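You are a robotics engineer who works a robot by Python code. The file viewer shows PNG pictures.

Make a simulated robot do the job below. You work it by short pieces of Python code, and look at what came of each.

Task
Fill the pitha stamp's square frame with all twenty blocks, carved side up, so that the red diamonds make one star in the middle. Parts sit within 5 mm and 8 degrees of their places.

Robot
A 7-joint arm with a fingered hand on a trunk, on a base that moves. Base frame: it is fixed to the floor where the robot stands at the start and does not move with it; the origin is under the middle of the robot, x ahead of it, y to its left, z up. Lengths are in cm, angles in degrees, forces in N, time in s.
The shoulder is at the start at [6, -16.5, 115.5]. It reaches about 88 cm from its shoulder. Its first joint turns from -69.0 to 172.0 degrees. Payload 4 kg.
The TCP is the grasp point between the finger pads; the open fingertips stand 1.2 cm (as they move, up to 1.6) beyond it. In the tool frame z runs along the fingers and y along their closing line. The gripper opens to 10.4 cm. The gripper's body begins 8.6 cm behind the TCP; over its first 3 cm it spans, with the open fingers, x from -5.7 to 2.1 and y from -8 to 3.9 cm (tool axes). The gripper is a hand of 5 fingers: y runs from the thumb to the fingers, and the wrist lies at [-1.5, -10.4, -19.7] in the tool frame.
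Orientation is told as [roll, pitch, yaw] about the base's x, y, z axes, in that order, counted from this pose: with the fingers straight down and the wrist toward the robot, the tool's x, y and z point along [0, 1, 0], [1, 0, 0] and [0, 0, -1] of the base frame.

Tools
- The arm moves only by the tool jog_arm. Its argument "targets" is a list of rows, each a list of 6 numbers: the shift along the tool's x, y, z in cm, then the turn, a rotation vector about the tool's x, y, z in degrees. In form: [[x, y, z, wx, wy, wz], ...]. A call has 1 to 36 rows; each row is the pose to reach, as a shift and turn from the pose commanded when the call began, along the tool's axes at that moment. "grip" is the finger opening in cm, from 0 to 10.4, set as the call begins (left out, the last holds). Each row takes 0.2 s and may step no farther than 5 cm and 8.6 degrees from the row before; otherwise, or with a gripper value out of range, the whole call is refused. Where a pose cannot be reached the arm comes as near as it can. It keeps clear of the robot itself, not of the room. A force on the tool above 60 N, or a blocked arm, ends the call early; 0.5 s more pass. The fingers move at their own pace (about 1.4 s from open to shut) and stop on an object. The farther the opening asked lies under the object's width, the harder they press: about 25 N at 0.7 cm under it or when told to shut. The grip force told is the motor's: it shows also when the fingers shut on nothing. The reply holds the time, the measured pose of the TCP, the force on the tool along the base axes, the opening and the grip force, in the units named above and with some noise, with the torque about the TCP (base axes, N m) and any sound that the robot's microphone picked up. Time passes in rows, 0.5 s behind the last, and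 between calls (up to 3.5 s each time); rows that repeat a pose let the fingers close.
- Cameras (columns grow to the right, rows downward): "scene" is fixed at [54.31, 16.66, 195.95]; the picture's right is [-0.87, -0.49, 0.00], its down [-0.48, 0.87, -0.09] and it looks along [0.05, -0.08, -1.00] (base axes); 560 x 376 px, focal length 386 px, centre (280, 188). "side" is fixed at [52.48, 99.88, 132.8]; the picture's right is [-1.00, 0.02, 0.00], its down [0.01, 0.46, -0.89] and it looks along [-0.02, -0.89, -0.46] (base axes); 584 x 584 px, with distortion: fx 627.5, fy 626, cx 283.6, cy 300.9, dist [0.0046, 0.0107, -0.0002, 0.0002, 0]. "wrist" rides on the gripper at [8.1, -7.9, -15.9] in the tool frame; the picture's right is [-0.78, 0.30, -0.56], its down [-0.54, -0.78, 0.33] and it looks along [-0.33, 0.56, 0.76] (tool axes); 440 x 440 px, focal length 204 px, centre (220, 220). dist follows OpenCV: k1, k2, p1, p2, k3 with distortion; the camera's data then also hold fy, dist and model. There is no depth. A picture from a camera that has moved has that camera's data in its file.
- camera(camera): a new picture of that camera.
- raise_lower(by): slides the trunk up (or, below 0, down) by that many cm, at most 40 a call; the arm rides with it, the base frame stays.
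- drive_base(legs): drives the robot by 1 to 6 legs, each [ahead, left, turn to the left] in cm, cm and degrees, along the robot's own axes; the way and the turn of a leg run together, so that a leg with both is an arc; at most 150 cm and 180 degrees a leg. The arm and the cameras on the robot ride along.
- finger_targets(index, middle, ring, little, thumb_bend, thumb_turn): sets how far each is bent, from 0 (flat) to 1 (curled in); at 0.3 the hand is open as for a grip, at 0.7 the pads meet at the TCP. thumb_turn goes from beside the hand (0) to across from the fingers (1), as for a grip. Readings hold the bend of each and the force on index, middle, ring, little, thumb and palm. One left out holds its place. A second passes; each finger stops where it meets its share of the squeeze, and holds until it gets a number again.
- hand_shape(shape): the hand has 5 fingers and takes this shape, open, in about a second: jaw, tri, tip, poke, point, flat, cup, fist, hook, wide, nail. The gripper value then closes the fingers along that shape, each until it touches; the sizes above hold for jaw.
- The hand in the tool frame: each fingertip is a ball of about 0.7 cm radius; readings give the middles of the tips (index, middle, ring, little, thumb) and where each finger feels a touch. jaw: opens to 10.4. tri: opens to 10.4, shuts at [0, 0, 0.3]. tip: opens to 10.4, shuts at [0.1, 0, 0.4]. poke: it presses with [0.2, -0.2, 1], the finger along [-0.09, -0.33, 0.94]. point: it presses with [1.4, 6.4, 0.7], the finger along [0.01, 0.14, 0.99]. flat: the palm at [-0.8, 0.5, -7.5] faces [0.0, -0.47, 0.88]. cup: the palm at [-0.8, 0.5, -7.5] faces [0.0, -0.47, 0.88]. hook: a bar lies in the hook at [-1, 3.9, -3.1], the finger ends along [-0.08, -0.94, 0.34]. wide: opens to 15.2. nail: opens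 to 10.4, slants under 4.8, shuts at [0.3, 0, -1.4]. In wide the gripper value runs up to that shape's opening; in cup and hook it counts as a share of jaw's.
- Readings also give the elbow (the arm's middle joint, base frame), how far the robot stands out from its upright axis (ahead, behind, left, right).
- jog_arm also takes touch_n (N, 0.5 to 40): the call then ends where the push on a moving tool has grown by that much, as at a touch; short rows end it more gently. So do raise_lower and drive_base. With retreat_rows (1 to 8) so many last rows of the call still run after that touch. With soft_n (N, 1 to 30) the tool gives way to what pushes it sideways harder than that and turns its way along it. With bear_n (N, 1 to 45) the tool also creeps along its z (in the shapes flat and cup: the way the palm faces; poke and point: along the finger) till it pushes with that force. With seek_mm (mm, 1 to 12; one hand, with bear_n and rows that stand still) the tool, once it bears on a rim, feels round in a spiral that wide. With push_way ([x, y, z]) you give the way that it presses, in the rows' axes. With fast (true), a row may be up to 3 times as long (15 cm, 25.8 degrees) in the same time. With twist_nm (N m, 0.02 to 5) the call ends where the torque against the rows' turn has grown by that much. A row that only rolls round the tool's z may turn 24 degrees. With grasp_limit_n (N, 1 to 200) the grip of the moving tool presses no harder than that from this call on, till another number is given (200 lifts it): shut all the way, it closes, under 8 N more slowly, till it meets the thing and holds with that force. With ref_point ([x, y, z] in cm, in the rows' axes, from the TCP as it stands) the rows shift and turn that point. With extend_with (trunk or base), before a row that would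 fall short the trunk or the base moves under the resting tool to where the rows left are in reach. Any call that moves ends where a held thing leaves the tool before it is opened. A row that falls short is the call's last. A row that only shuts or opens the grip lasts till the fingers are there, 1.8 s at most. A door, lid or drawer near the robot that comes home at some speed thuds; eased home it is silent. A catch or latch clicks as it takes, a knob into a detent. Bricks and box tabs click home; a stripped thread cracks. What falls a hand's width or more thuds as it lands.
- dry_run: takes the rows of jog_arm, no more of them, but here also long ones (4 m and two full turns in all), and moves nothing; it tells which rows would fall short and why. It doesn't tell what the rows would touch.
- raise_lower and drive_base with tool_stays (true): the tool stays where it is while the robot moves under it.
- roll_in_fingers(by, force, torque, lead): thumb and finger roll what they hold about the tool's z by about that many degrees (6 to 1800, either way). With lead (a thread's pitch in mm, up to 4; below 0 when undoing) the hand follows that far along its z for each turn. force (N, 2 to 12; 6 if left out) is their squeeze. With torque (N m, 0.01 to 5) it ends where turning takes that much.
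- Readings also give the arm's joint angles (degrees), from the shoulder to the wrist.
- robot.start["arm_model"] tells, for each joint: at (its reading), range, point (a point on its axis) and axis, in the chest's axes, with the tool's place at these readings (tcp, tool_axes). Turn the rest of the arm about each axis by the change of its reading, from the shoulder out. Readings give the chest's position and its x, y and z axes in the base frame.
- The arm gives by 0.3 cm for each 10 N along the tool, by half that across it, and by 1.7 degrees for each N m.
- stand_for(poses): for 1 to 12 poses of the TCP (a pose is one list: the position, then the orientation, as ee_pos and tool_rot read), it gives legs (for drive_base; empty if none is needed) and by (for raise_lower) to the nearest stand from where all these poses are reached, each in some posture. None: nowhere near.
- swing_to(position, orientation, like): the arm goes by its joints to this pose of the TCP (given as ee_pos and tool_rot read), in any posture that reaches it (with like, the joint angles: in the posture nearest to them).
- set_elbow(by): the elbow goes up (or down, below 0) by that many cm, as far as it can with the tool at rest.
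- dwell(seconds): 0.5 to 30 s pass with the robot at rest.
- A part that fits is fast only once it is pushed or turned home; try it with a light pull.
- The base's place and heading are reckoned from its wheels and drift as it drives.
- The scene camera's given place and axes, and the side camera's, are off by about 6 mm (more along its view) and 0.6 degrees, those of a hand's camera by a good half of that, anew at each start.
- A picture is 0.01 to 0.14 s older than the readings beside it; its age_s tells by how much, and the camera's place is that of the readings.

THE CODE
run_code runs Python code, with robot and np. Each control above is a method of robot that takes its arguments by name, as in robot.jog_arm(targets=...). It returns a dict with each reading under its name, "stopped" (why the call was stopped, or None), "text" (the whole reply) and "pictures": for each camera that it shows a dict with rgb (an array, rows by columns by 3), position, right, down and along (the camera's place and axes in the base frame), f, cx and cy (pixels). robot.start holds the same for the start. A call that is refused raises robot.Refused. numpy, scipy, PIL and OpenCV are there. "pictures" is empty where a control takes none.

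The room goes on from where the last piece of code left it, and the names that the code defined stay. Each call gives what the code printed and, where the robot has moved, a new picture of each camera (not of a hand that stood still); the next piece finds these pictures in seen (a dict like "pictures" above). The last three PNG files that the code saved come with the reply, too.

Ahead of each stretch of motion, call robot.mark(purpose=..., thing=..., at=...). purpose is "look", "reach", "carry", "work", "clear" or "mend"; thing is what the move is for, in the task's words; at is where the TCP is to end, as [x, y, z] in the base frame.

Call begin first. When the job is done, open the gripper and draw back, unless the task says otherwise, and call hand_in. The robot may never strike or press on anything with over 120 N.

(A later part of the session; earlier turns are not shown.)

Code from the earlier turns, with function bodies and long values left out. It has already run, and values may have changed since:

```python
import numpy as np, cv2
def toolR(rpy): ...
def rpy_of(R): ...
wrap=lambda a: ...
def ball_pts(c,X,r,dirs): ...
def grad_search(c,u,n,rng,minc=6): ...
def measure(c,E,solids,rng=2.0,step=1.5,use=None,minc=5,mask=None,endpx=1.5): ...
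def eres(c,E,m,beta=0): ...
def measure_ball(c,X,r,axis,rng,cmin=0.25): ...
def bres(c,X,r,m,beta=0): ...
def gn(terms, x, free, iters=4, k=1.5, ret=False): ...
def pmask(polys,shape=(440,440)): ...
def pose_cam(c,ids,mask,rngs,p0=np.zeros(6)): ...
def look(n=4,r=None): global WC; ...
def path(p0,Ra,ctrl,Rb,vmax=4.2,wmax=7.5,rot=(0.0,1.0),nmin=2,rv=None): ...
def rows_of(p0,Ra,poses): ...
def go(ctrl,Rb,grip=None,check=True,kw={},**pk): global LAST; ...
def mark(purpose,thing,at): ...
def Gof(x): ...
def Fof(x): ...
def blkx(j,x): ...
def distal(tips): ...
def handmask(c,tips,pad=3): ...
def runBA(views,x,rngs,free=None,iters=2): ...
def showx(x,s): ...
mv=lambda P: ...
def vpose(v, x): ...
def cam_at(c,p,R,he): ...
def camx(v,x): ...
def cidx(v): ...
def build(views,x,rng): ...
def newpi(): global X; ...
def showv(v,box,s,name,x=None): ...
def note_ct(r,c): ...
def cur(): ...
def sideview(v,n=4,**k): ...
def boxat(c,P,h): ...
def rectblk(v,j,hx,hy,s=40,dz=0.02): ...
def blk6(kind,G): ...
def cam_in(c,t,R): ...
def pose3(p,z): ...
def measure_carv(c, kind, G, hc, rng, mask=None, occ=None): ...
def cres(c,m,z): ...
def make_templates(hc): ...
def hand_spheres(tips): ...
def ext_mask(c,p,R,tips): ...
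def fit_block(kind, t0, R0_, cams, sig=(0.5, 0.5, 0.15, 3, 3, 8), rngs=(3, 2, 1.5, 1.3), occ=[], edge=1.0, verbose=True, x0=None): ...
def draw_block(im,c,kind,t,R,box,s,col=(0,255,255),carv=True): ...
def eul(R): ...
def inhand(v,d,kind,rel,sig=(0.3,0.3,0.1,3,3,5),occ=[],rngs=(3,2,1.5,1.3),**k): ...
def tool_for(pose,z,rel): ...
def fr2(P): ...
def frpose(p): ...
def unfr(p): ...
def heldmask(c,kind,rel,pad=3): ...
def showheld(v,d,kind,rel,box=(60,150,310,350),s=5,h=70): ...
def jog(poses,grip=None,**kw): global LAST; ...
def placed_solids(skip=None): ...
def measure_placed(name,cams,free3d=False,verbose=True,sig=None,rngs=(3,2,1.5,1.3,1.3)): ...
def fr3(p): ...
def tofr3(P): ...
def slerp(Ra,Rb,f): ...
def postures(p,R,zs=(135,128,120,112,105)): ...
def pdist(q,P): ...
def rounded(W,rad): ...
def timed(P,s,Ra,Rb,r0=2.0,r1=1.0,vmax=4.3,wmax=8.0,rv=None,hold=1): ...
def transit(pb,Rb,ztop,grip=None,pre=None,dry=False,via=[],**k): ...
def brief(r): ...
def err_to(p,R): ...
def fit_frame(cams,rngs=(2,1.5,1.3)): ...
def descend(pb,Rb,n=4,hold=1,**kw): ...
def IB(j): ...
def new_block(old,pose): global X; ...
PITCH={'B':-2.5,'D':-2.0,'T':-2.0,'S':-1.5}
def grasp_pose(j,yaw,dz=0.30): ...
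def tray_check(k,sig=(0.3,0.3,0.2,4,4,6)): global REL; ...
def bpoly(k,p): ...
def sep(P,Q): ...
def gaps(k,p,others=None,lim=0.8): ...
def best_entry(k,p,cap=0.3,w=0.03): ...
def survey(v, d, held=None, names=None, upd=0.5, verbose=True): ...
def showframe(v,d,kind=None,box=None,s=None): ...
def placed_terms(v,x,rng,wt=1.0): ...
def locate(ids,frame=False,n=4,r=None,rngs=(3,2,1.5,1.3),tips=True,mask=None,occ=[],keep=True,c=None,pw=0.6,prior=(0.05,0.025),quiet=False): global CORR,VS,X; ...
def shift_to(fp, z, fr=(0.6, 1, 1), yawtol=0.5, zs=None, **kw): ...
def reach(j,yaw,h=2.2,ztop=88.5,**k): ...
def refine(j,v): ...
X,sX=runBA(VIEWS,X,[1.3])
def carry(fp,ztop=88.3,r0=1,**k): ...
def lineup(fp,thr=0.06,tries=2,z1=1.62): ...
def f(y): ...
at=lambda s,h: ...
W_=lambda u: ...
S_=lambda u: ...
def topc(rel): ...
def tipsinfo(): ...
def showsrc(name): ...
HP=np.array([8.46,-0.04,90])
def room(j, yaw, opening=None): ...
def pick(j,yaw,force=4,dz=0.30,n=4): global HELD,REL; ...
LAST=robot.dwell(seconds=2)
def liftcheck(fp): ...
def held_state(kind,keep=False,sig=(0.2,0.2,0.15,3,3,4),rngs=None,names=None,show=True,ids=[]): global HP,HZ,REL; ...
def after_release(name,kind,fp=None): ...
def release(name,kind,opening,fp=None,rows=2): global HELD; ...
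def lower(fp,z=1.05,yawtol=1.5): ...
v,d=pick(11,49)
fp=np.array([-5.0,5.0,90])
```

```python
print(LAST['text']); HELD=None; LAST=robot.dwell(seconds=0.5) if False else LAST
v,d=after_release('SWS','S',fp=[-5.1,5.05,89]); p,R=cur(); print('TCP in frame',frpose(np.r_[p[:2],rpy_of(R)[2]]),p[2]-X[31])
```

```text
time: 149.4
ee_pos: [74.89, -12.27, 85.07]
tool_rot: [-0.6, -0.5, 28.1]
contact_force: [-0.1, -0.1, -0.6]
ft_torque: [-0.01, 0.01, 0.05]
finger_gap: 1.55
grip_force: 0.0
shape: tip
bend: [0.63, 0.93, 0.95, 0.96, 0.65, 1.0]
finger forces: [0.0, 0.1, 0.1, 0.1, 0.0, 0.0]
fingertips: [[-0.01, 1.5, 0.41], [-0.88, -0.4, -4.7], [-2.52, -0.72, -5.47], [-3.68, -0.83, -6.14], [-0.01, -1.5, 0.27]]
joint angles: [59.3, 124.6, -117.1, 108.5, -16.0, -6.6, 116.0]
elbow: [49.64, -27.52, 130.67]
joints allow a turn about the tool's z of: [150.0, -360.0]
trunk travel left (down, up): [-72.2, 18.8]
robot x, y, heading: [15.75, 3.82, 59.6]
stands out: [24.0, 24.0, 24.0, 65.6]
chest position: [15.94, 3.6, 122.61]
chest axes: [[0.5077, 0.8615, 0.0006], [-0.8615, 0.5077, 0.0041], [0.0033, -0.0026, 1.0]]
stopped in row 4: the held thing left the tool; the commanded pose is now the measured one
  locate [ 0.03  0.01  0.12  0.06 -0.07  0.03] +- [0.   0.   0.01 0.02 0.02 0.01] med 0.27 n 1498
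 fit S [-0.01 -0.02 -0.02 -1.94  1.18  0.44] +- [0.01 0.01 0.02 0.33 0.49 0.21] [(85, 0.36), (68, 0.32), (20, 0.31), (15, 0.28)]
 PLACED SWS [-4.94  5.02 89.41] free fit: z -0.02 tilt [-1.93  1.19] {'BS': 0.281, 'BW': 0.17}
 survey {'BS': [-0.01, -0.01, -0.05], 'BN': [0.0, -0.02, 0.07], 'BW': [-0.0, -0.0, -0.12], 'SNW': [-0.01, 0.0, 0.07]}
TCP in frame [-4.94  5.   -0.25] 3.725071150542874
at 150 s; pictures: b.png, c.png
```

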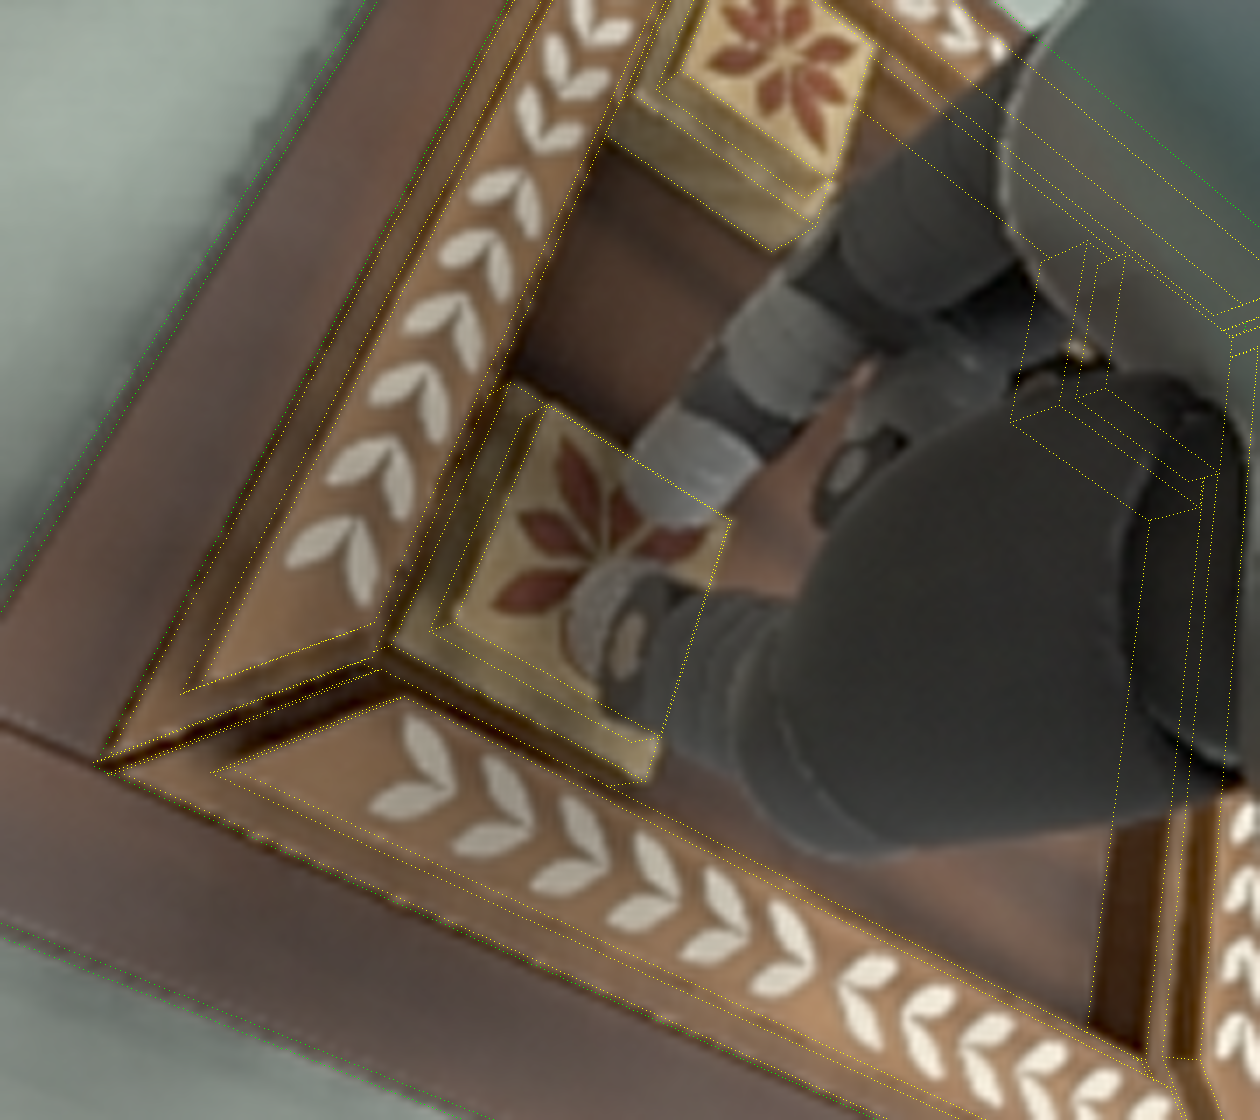

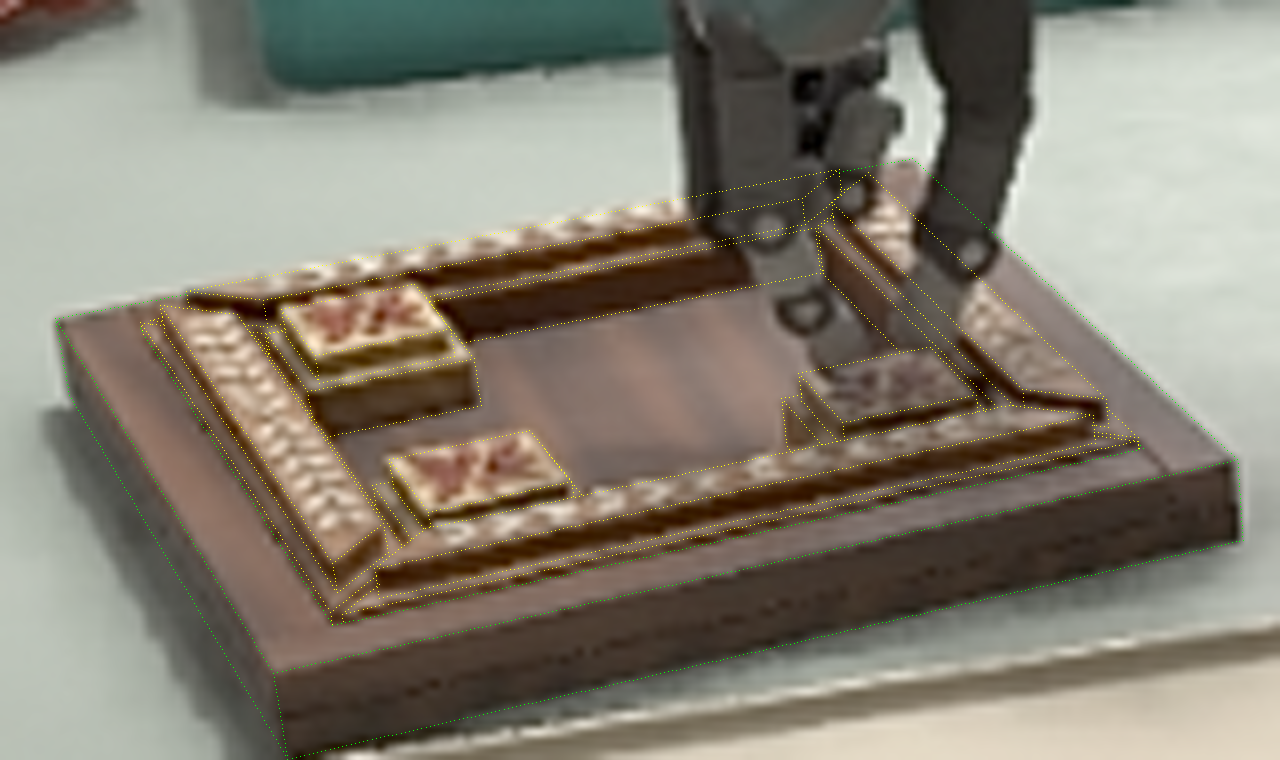

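```python
PITCH['S']=-2.2
v=reach(10,53,ztop=88); refine(10,v); v,d=pick(10,53,force=5,dz=0.22); print(LAST['touch'])
```

```text
would fall short: row 9, 10, 11, 12, 13, 14, 15 (row 9: joint 4 at its end (1 is at the shoulder); short by 4.5 cm and 2.0 degrees; another posture of the arm reaches the last pose; with extend_with the robot looks for a place from which the rows are in reach)
fingertips at the last pose, as now bent (base frame): [[48.5, 24.7, 84.9], [48.3, 22.8, 89.9], [49.4, 21.5, 90.7], [50.2, 20.7, 91.4], [47.3, 23.0, 84.9]]
Traceback (most recent call last):
  File "code98", line 2, in <module>
    v=reach(10,53,ztop=88); refine(10,v); v,d=pick(10,53,force=5,dz=0.22); print(LAST['touch'])
RuntimeError: dry run failed
at 150 s; pictures: scene, wrist, side
```

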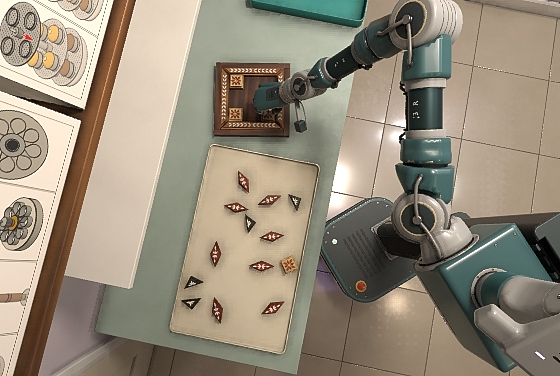

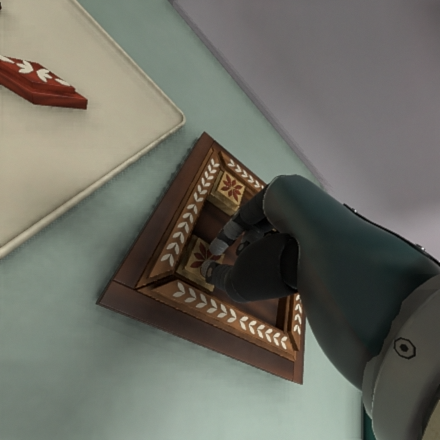

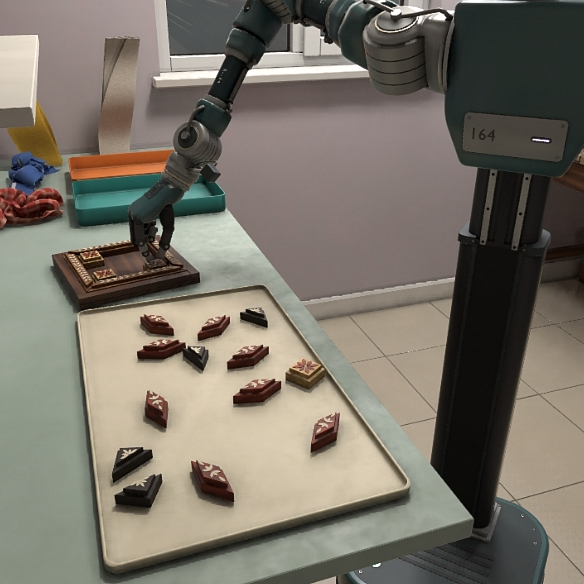

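```python
code='''
def dry_chain(legs,step=10):
    # legs: list of (p,R) way points; straight pieces between them
    p0,Ra=cur(); P=[]; a=(p0,Ra)
    for b in legs:
        n=int(max(1,np.ceil(np.linalg.norm(b[0]-a[0])/step))); ea,eb=rpy_of(a[1]),rpy_of(b[1]); de=wrap(eb-ea) if np.ndim(wrap(eb-ea)) else eb-ea
        n=int(max(n,np.ceil(abs(de[2])/30)))
        P+=[(a[0]+(b[0]-a[0])*f,toolR(ea+de*f)) for f in np.arange(1,n+1)/n]; a=b
    d=robot.dry_run(targets=rows_of(p0,Ra,P)); return len(P),d['text'].split('\\n')[0][:400]
def slot_tool(fp,tyaw,z=0.9):
    q=unfr(np.array(fp,float)); return np.r_[q[:2],X[31]+z+2.33],toolR([0,0,X[27]+tyaw])
'''
open('lib38.py','w').write(code); exec(code)
U=np.array([0,0,4.0]); p0,Ra=cur()
for y,ty in ((143,90),(53,0),(143,0)):
    pg,Rg=grasp_pose(10,y); ps,Rs=slot_tool([-5.1,-5.1,0],ty)
    print(y,ty,dry_chain([(p0+[0,0,2.5],Ra),(pg+U,Rg),(pg,Rg)]))
    print(y,ty,dry_chain([(p0+[0,0,2.5],Ra),(pg+U,Rg),(pg,Rg),(pg+U,Rg),(ps+U*0.6,Rs),(ps,Rs)]))
pg,Rg=grasp_pose(10,53); print(dry_chain([(p0+[0,0,2.5],Ra),(np.array([66,18,87.]),Rg),(pg+U,Rg),(pg,Rg)]))
```

```text
143 90 (7, 'every row is in reach')
143 90 (15, 'every row is in reach')
53 0 (7, 'would fall short: row 5, 6, 7 (row 5: joint 4 at its end (1 is at the shoulder); short by 7.9 cm and 5.0 degrees; another posture of the arm reaches the last pose; with extend_with the robot looks for a place from which the rows are in reach)')
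53 0 (15, 'would fall short: row 5, 6, 7, 8, 9, 10 (row 5: joint 4 at its end (1 is at the shoulder); short by 7.9 cm and 5.0 degrees; another posture of the arm reaches the last pose; with extend_with the robot looks for a place from which the rows are in reach)')
143 0 (7, 'every row is in reach')
143 0 (15, 'every row is in reach')
(8, 'would fall short: row 7 (row 7: joint 4 at its end (1 is at the shoulder); short by 3.6 cm and 0.0 degrees; another posture of the arm reaches the last pose; with extend_with the robot looks for a place from which the rows are in reach)')
at 150 s; pictures: scene, wrist, side
```

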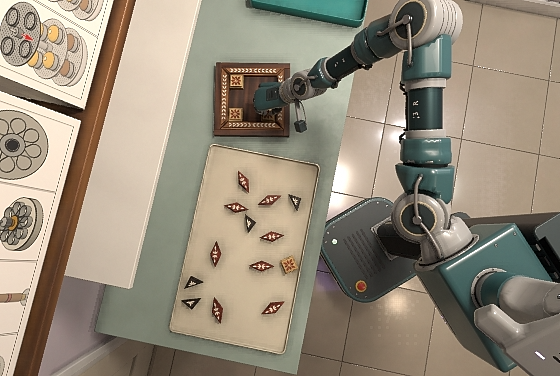

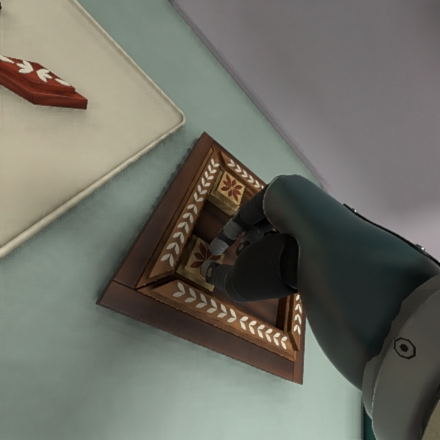

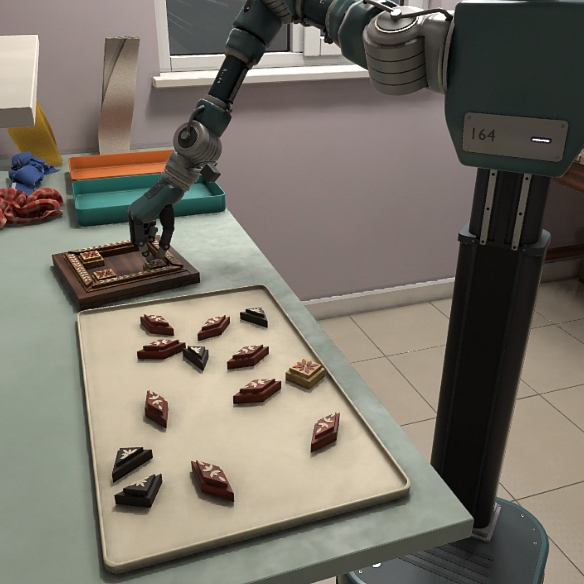

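```python
v=reach(10,143,ztop=87.6); refine(10,v); v,d=pick(10,143,force=5,dz=0.22); print(LAST['touch'])
```

```text
19 rows
  t 154.4   F [0.4, -0.2, -0.5]  gap 4.71 ff 0.1 0.0 q [ 15.  74. -43. 122. -86.  50. 125.] elb [ 63. -12. 113.] chz 122.9
  locate [-0.08  0.03  0.   -0.05  0.03 -0.  ] +- [0.   0.   0.01 0.02 0.02 0.01] med 0.43 n 471
  error in tool axes [-0.19  0.05  0.02] [-0.05  0.09  0.01]
  refine 10 [ 0.03 -0.01 -0.54]
5 rows
  t 155.6   F [0.3, 0.5, 0.3]  gap 4.71 ff 0.0 0.0 q [ 14.  72. -44. 120. -88.  48. 123.] elb [ 62. -12. 112.] chz 122.9
  locate [-0.08  0.08  0.03 -0.01 -0.01 -0.05] +- [0.   0.   0.01 0.02 0.02 0.01] med 0.48 n 440
  error in tool axes [ 0.05 -0.01  0.04] [-0.02  0.22 -0.  ]
2 rows
  t 156.9   F [-0.4, -0.3, 1.7] [-0.2, -0.1, 0.72] gap 3.02 ff 4.9 4.7 q [ 14.  72. -44. 120. -88.  48. 124.] elb [ 62. -12. 112.] chz 122.9
   ['touch: [[0.03, 1.78, 0.47], -, -, -, [-0.07, -1.9, 0.63]]']
  locate [ 0.06  0.08  0.02 -0.   -0.02 -0.02] +- [0.   0.   0.01 0.02 0.02 0.02] med 0.41 n 329
  error in tool axes [ 0.03  0.01 -0.05] [-0.05  0.16  0.01]
 fit S [ 0.09  0.    0.01 -0.61 -1.5   0.84] +- [0.01 0.   0.01 0.24 0.27 0.14] [(85, 0.48), (115, 0.32), (40, 0.48)]
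 block at [47.67 23.78 80.65] [ -0.62  -1.5  143.55]  top centre in tool [ 0.02 -0.02  0.26]
[0.0, 2.14, 0.37] [-0.04, -2.41, 0.27]
[[0.03, 1.78, 0.47], None, None, None, [-0.07, -1.9, 0.63]]
at 157 s; pictures: scene, wrist, side, b.png, c.png
```

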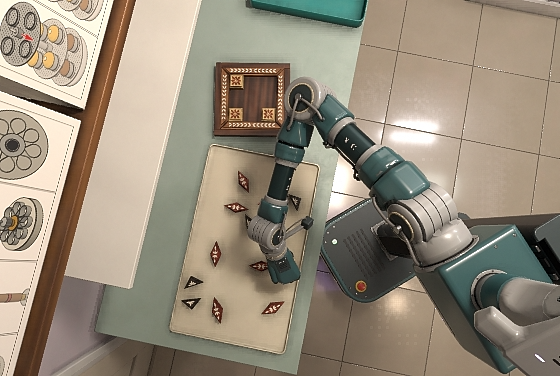

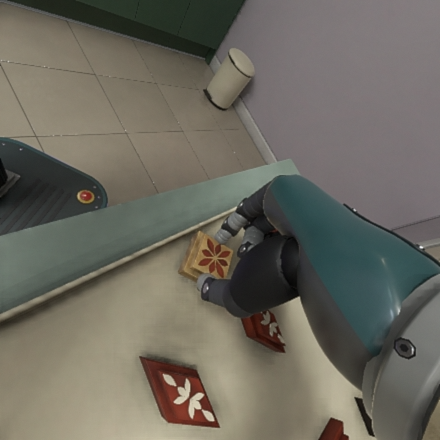

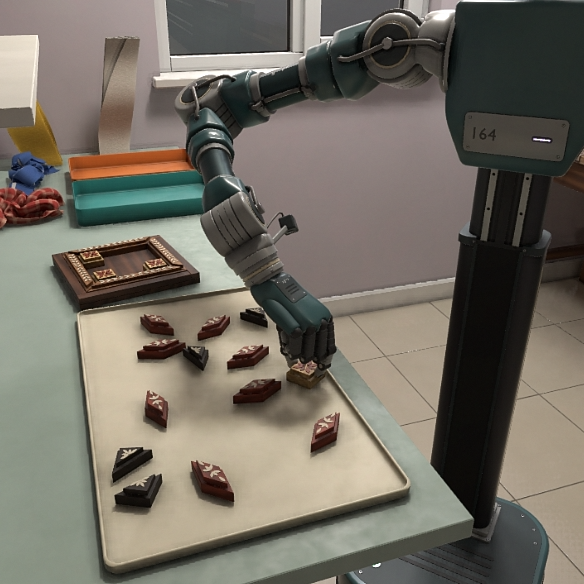

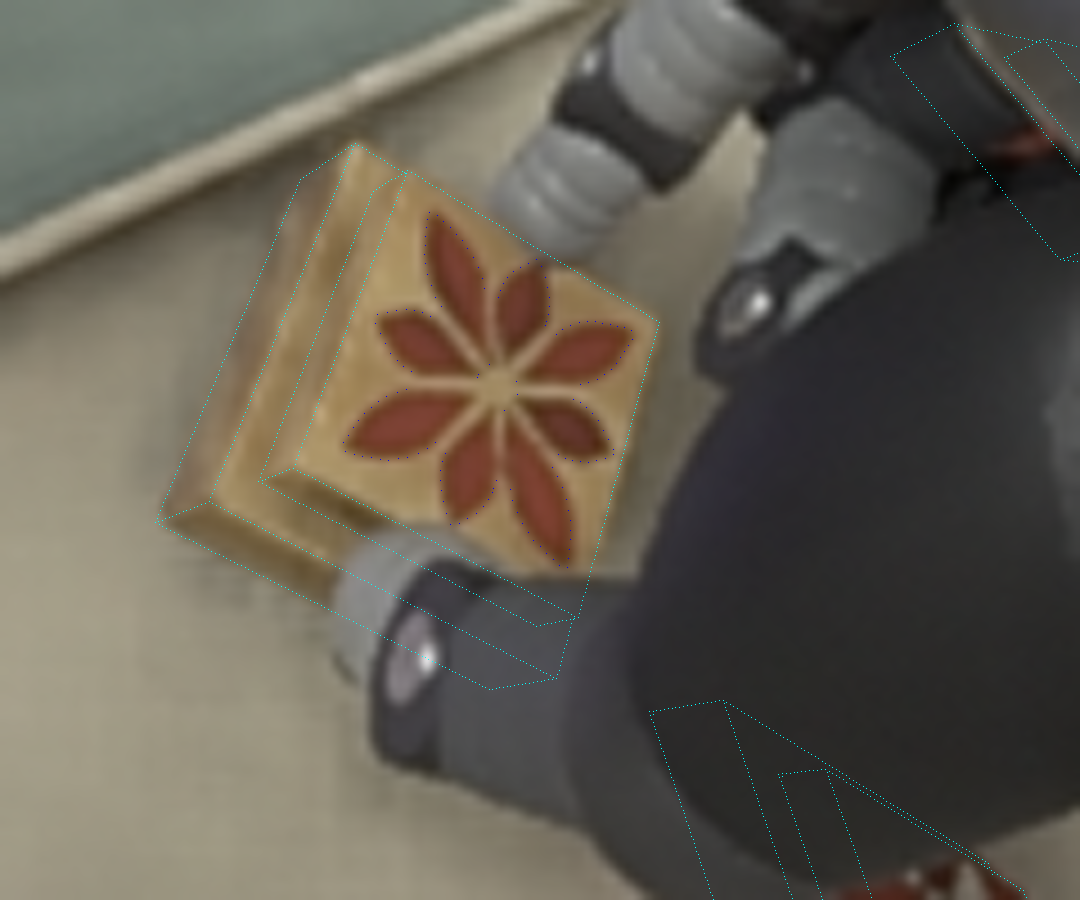

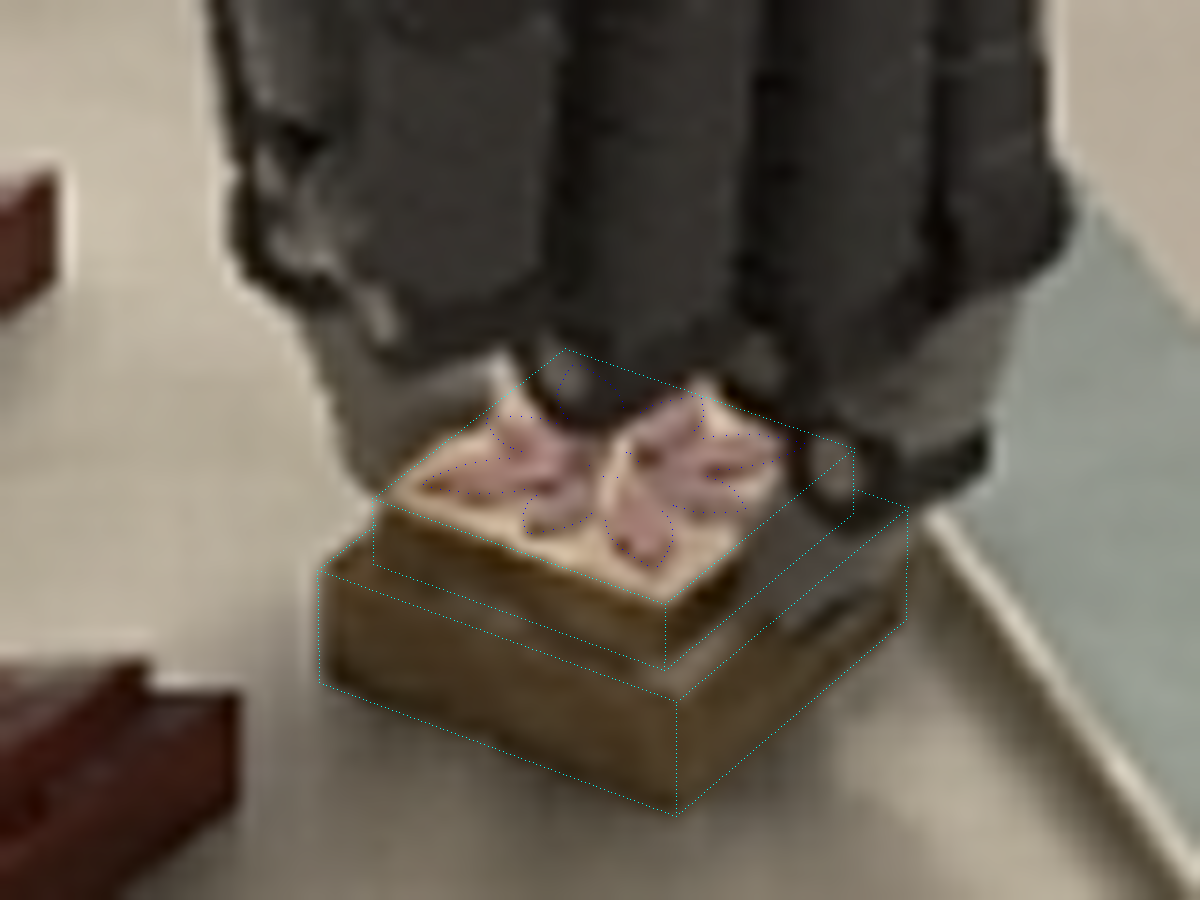

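```python
fp=np.array([-5.0,-5.0,90]); print(gaps('S',fp))
if liftcheck(fp):
    v,d=carry(fp,ztop=86.9,vmax=3.8)
    if abs(wrap(HP[2]-fp[2]))<4 and np.abs(HP[:2]-fp[:2]).max()<0.7: v,d=lower(fp,1.0)
```

```text
{'BS': 0.239, 'BE': 0.242}
3 rows
  t 157.9   F [0.2, -0.5, 0.0]  gap 2.87 ff 4.6 4.7 q [ 14.  74. -44. 122. -87.  48. 125.] elb [ 63. -12. 113.] chz 122.9
   ['touch: [[0.07, 1.71, 0.55], -, -, -, [-0.02, -1.79, 0.49]]']
  locate [-0.06  0.06 -0.03  0.   -0.02 -0.02] +- [0.   0.   0.01 0.02 0.02 0.02] med 0.44 n 323
 fit S [-0.03  0.01 -0.03 -0.28 -0.66 -0.57] +- [0.01 0.   0.01 0.26 0.3  0.14] [(86, 0.41), (115, 0.34), (41, 0.59)]
 block at [47.7  23.76 82.04] [ -0.93  -2.19 142.98]  top centre in tool [ 0.02 -0.05  0.29]
 lift: slid 0.03 turned [-0.67 -0.28  0.56] OK
19 rows
  t 162.5   F [0.9, -0.4, 0.1]  gap 2.99 ff 4.9 4.6 q [  24.   96. -105.   42.    9.   85.   29.] elb [ 62. -18. 124.] chz 122.76
   ['touch: [[0.01, 1.73, 0.4], -, -, -, [-0.02, -1.65, 0.41]]']
  locate [0.02 0.01 0.1  0.02 0.05 0.01] +- [0.   0.   0.01 0.02 0.02 0.01] med 0.27 n 1568
 fit S [-0.01  0.03  0.01  0.73  0.86 -0.06] +- [0.01 0.01 0.02 0.2  0.32 0.14] [(84, 0.45), (100, 0.27), (23, 1.08), (6, 0.63)]
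 block at [ 79.59 -21.31  83.73] [  0.4    0.99 118.55]  top centre in tool [ 0.05 -0.06  0.28]
 survey {'BS': [-0.0, 0.0, -0.05], 'BE': [-0.0, -0.01, -0.03], 'BW': [0.01, -0.0, -0.19], 'SWS': [-0.01, -0.04, -0.21]}
 IN FRAME [-5.   -5.22 90.22] above floor 2.46 tilt [0.4  0.99] {'BS': 0.241, 'BE': 0.027}
4 rows
  t 163.6   F [1.1, -0.1, -1.2]  gap 2.84 ff 4.6 4.5 q [  24.   94. -106.   42.   11.   84.   28.] elb [ 62. -17. 123.] chz 122.76
   ['touch: [[0.04, 1.69, 0.45], -, -, -, [-0.1, -1.72, 0.42]]']
  locate [-0.19  0.13  0.1   0.04  0.05  0.02] +- [0.   0.   0.01 0.02 0.02 0.01] med 0.29 n 1557
 fit S [ 0.01 -0.09 -0.05 -0.96 -0.31  1.83] +- [0.01 0.01 0.02 0.2  0.33 0.15] [(85, 0.51), (104, 0.31), (24, 0.8), (6, 0.27)]
 block at [ 79.39 -21.02  82.18] [ -0.55   0.68 120.37]  top centre in tool [-0.03 -0.05  0.33]
 survey {'BS': [-0.01, 0.0, -0.02], 'BE': [-0.0, -0.01, -0.03], 'BW': [-0.0, -0.0, -0.18], 'SWS': [-0.01, -0.02, 0.0]}
 IN FRAME [-5.03 -4.86 92.03] above floor 0.91 tilt [-0.55  0.68] {'BS': 0.146, 'BE': 0.319}
at 164 s; pictures: scene, wrist, side, b.png, c.png
```

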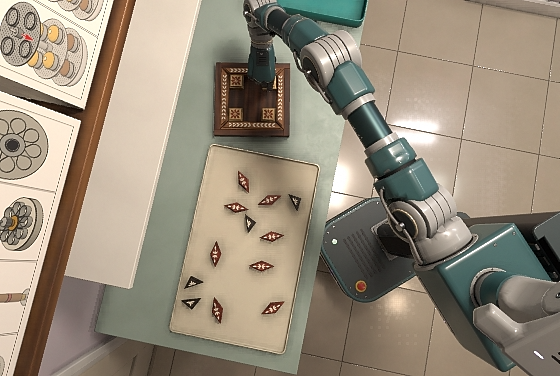

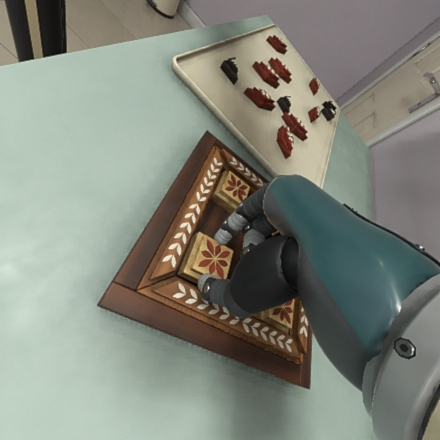

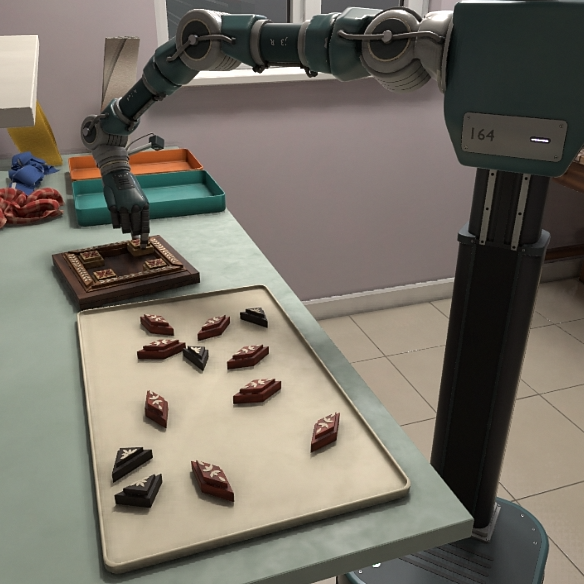

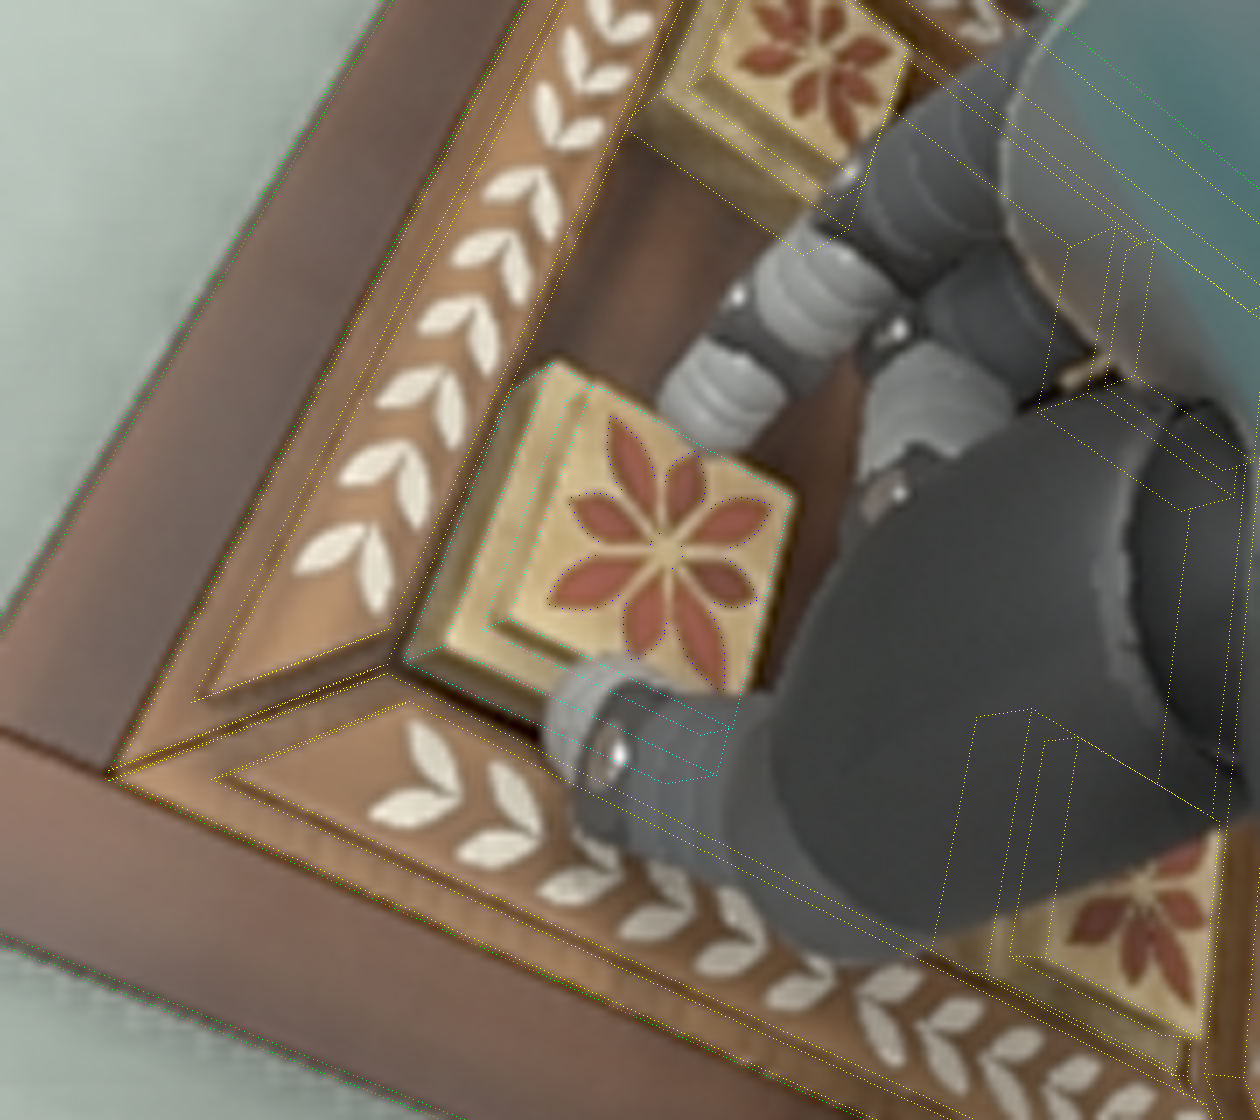

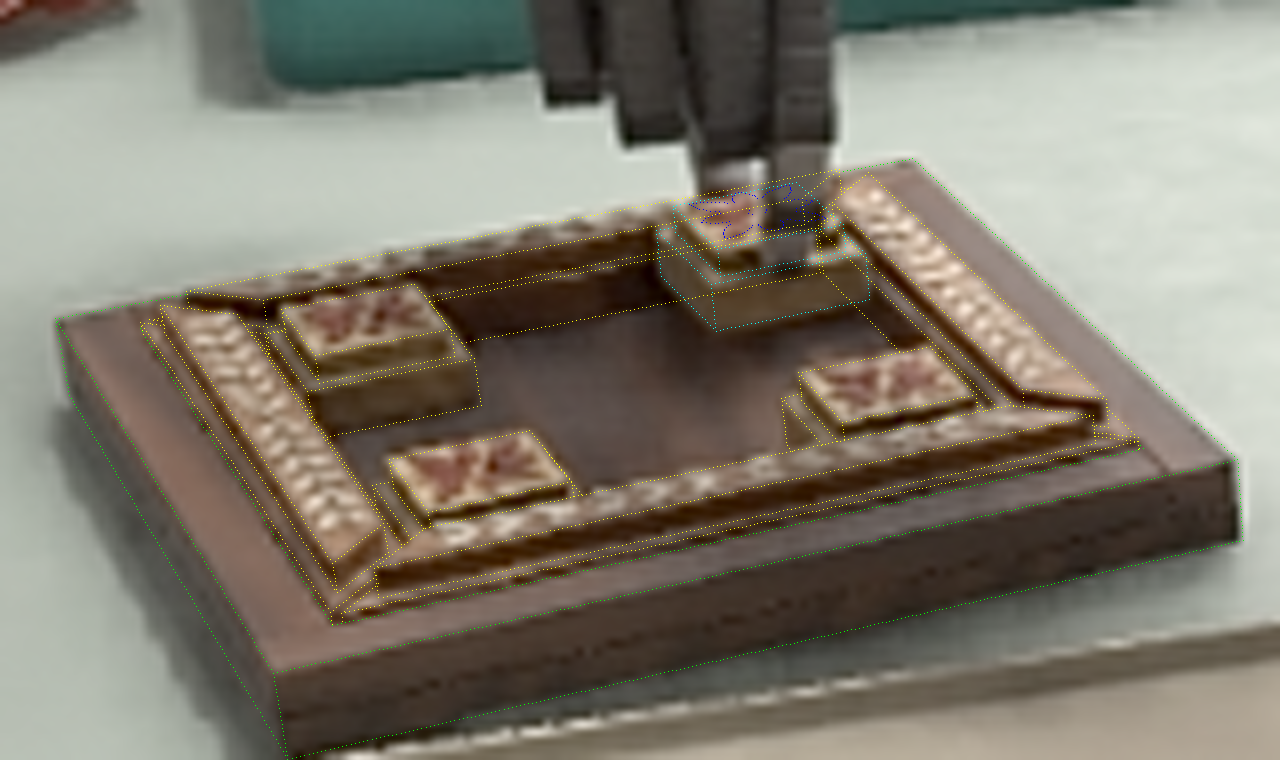

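```python
shift_to([-5.19,-5.17,90],0.88,fr=(0.6,1,1),zs=(0.5,1,1),yawtol=3); v,d=held_state('S',show=False)
v,d=release('SSE','S',3.7); print(LAST['finger forces'],LAST['fingertips'][0],LAST['fingertips'][4])
```

```text
3 rows
  t 164.3   F [-0.6, 1.1, 0.5]  gap 2.82 ff 5.5 6.4 q [  23.   94. -107.   41.   12.   84.   27.] elb [ 62. -17. 123.] chz 122.76
   ['touch: [[-0.01, 1.72, 0.54], -, -, -, [0.02, -1.82, 0.48]]']
  locate [-0.    0.01  0.09  0.02 -0.02 -0.04] +- [0.   0.   0.01 0.02 0.02 0.01] med 0.27 n 1442
 fit S [ 0.07 -0.   -0.07 -4.03 -1.65 -1.98] +- [0.01 0.01 0.02 0.21 0.32 0.14] [(90, 0.47), (109, 0.33), (23, 0.42)]
 block at [ 79.41 -21.16  82.13] [ -4.51  -1.11 118.52]  top centre in tool [-0.03  0.02  0.39]
 survey {'BS': [-0.01, -0.0, 0.07], 'BE': [-0.01, -0.01, 0.06], 'BW': [-0.02, 0.01, -0.08], 'SWS': [-0.01, -0.01, -0.14]}
 IN FRAME [-5.08 -5.   90.18] above floor 0.86 tilt [-4.51 -1.11] {'BS': 0.162, 'BE': 0.259}
2 rows
  t 166.0   F [-1.4, 3.7, 2.3] [-0.98, 2.27, 1.07] gap 3.51 ff 0.1 4.5 q [  23.   93. -107.   41.   12.   85.   28.] elb [ 62. -17. 122.] chz 122.53
   ['touch: [-, -, -, -, [0.42, -2.79, 1.06]]']
  locate [-0.04 -0.02  0.05  0.04  0.    0.04] +- [0.   0.   0.01 0.02 0.02 0.01] med 0.31 n 1424
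 fit S [ 0.01 -0.02 -0.04 -0.93 -1.56  0.16] +- [0.01 0.01 0.02 0.34 0.27 0.15] [(100, 0.35), (118, 0.22), (28, 0.42), (9, 0.31)]
 PLACED SSE [-5.21 -4.91 90.23] free fit: z -0.04 tilt [-0.93 -1.56] {'BS': 0.034, 'BE': 0.345}
 survey {'BS': [-0.01, 0.01, 0.0], 'BE': [0.02, -0.02, -0.07], 'BW': [-0.01, -0.0, 0.02], 'SWS': [-0.01, 0.0, 0.26]}
[0.1, 0.1, 0.1, 0.0, 4.5, 0.0] [0.01, 2.62, 0.41] [0.02, -2.43, 0.2]
at 166 s; pictures: scene, wrist, side, b.png, c.png
```

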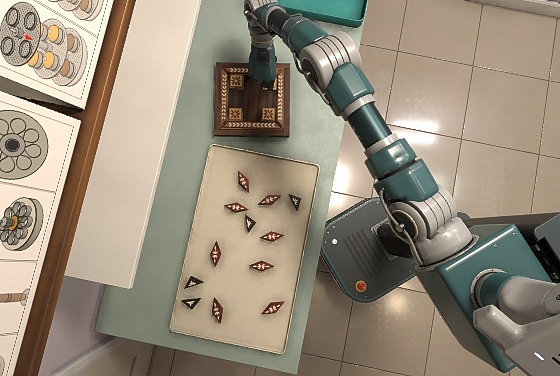

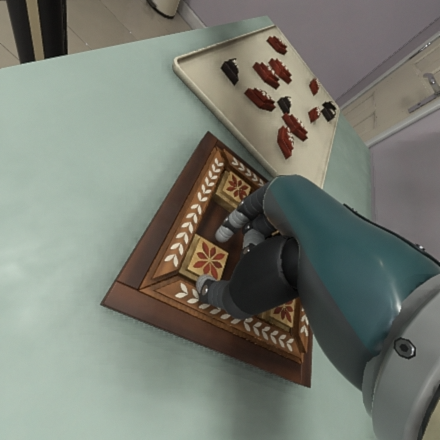

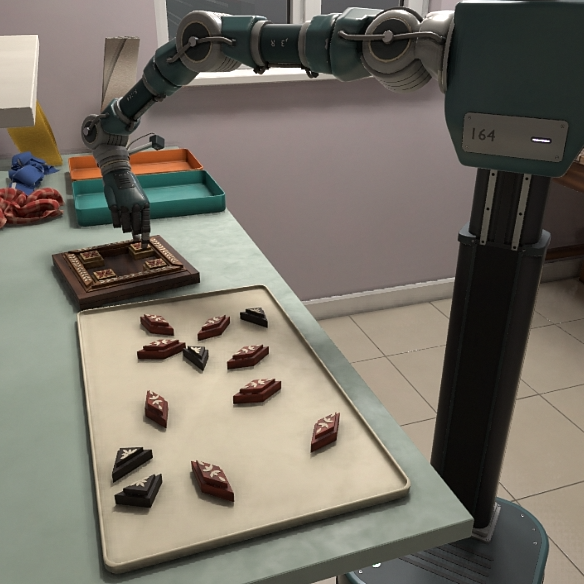

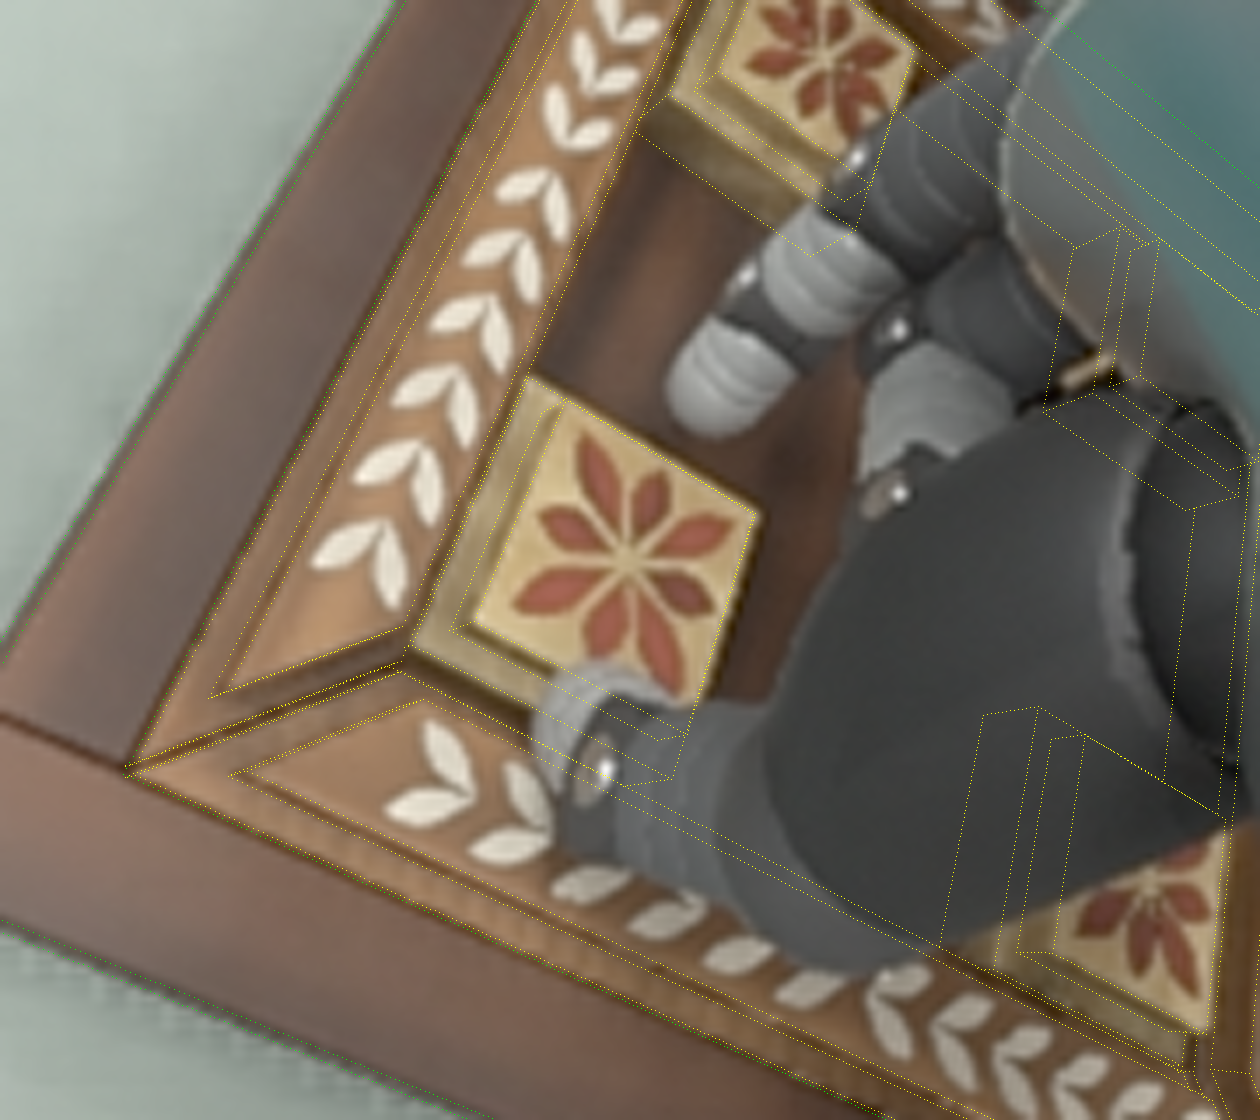

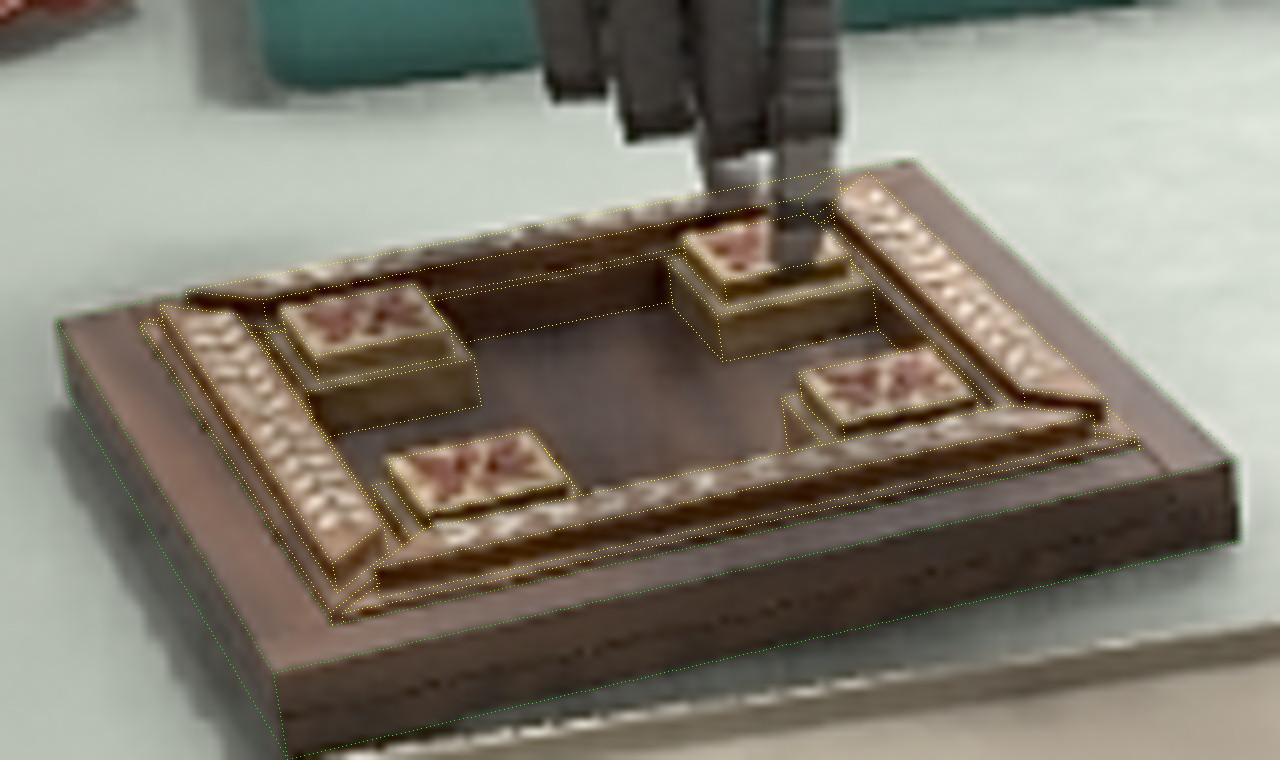

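```python
v=reach(14,137,ztop=87.8); refine(14,v); print(LAST['fingertips'][0],LAST['fingertips'][4]); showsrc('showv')
```

```text
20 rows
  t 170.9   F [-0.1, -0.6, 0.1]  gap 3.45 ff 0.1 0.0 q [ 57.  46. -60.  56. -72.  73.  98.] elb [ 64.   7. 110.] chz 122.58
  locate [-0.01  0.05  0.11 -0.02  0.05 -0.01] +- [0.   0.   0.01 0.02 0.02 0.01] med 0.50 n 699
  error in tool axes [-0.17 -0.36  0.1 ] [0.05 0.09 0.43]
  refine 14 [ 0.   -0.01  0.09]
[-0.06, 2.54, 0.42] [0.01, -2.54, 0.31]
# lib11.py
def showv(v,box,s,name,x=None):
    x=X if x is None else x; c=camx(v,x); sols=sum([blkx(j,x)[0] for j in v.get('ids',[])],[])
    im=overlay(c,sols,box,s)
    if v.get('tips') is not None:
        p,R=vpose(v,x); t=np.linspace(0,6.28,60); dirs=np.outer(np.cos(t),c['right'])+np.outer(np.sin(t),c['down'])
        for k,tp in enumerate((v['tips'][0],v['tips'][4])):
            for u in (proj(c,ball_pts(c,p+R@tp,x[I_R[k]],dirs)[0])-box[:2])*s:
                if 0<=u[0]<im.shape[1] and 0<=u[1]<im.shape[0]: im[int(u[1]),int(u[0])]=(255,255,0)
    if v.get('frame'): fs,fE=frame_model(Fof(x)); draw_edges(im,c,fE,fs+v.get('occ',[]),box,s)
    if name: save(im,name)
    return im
at 171 s; pictures: scene, wrist, side
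```

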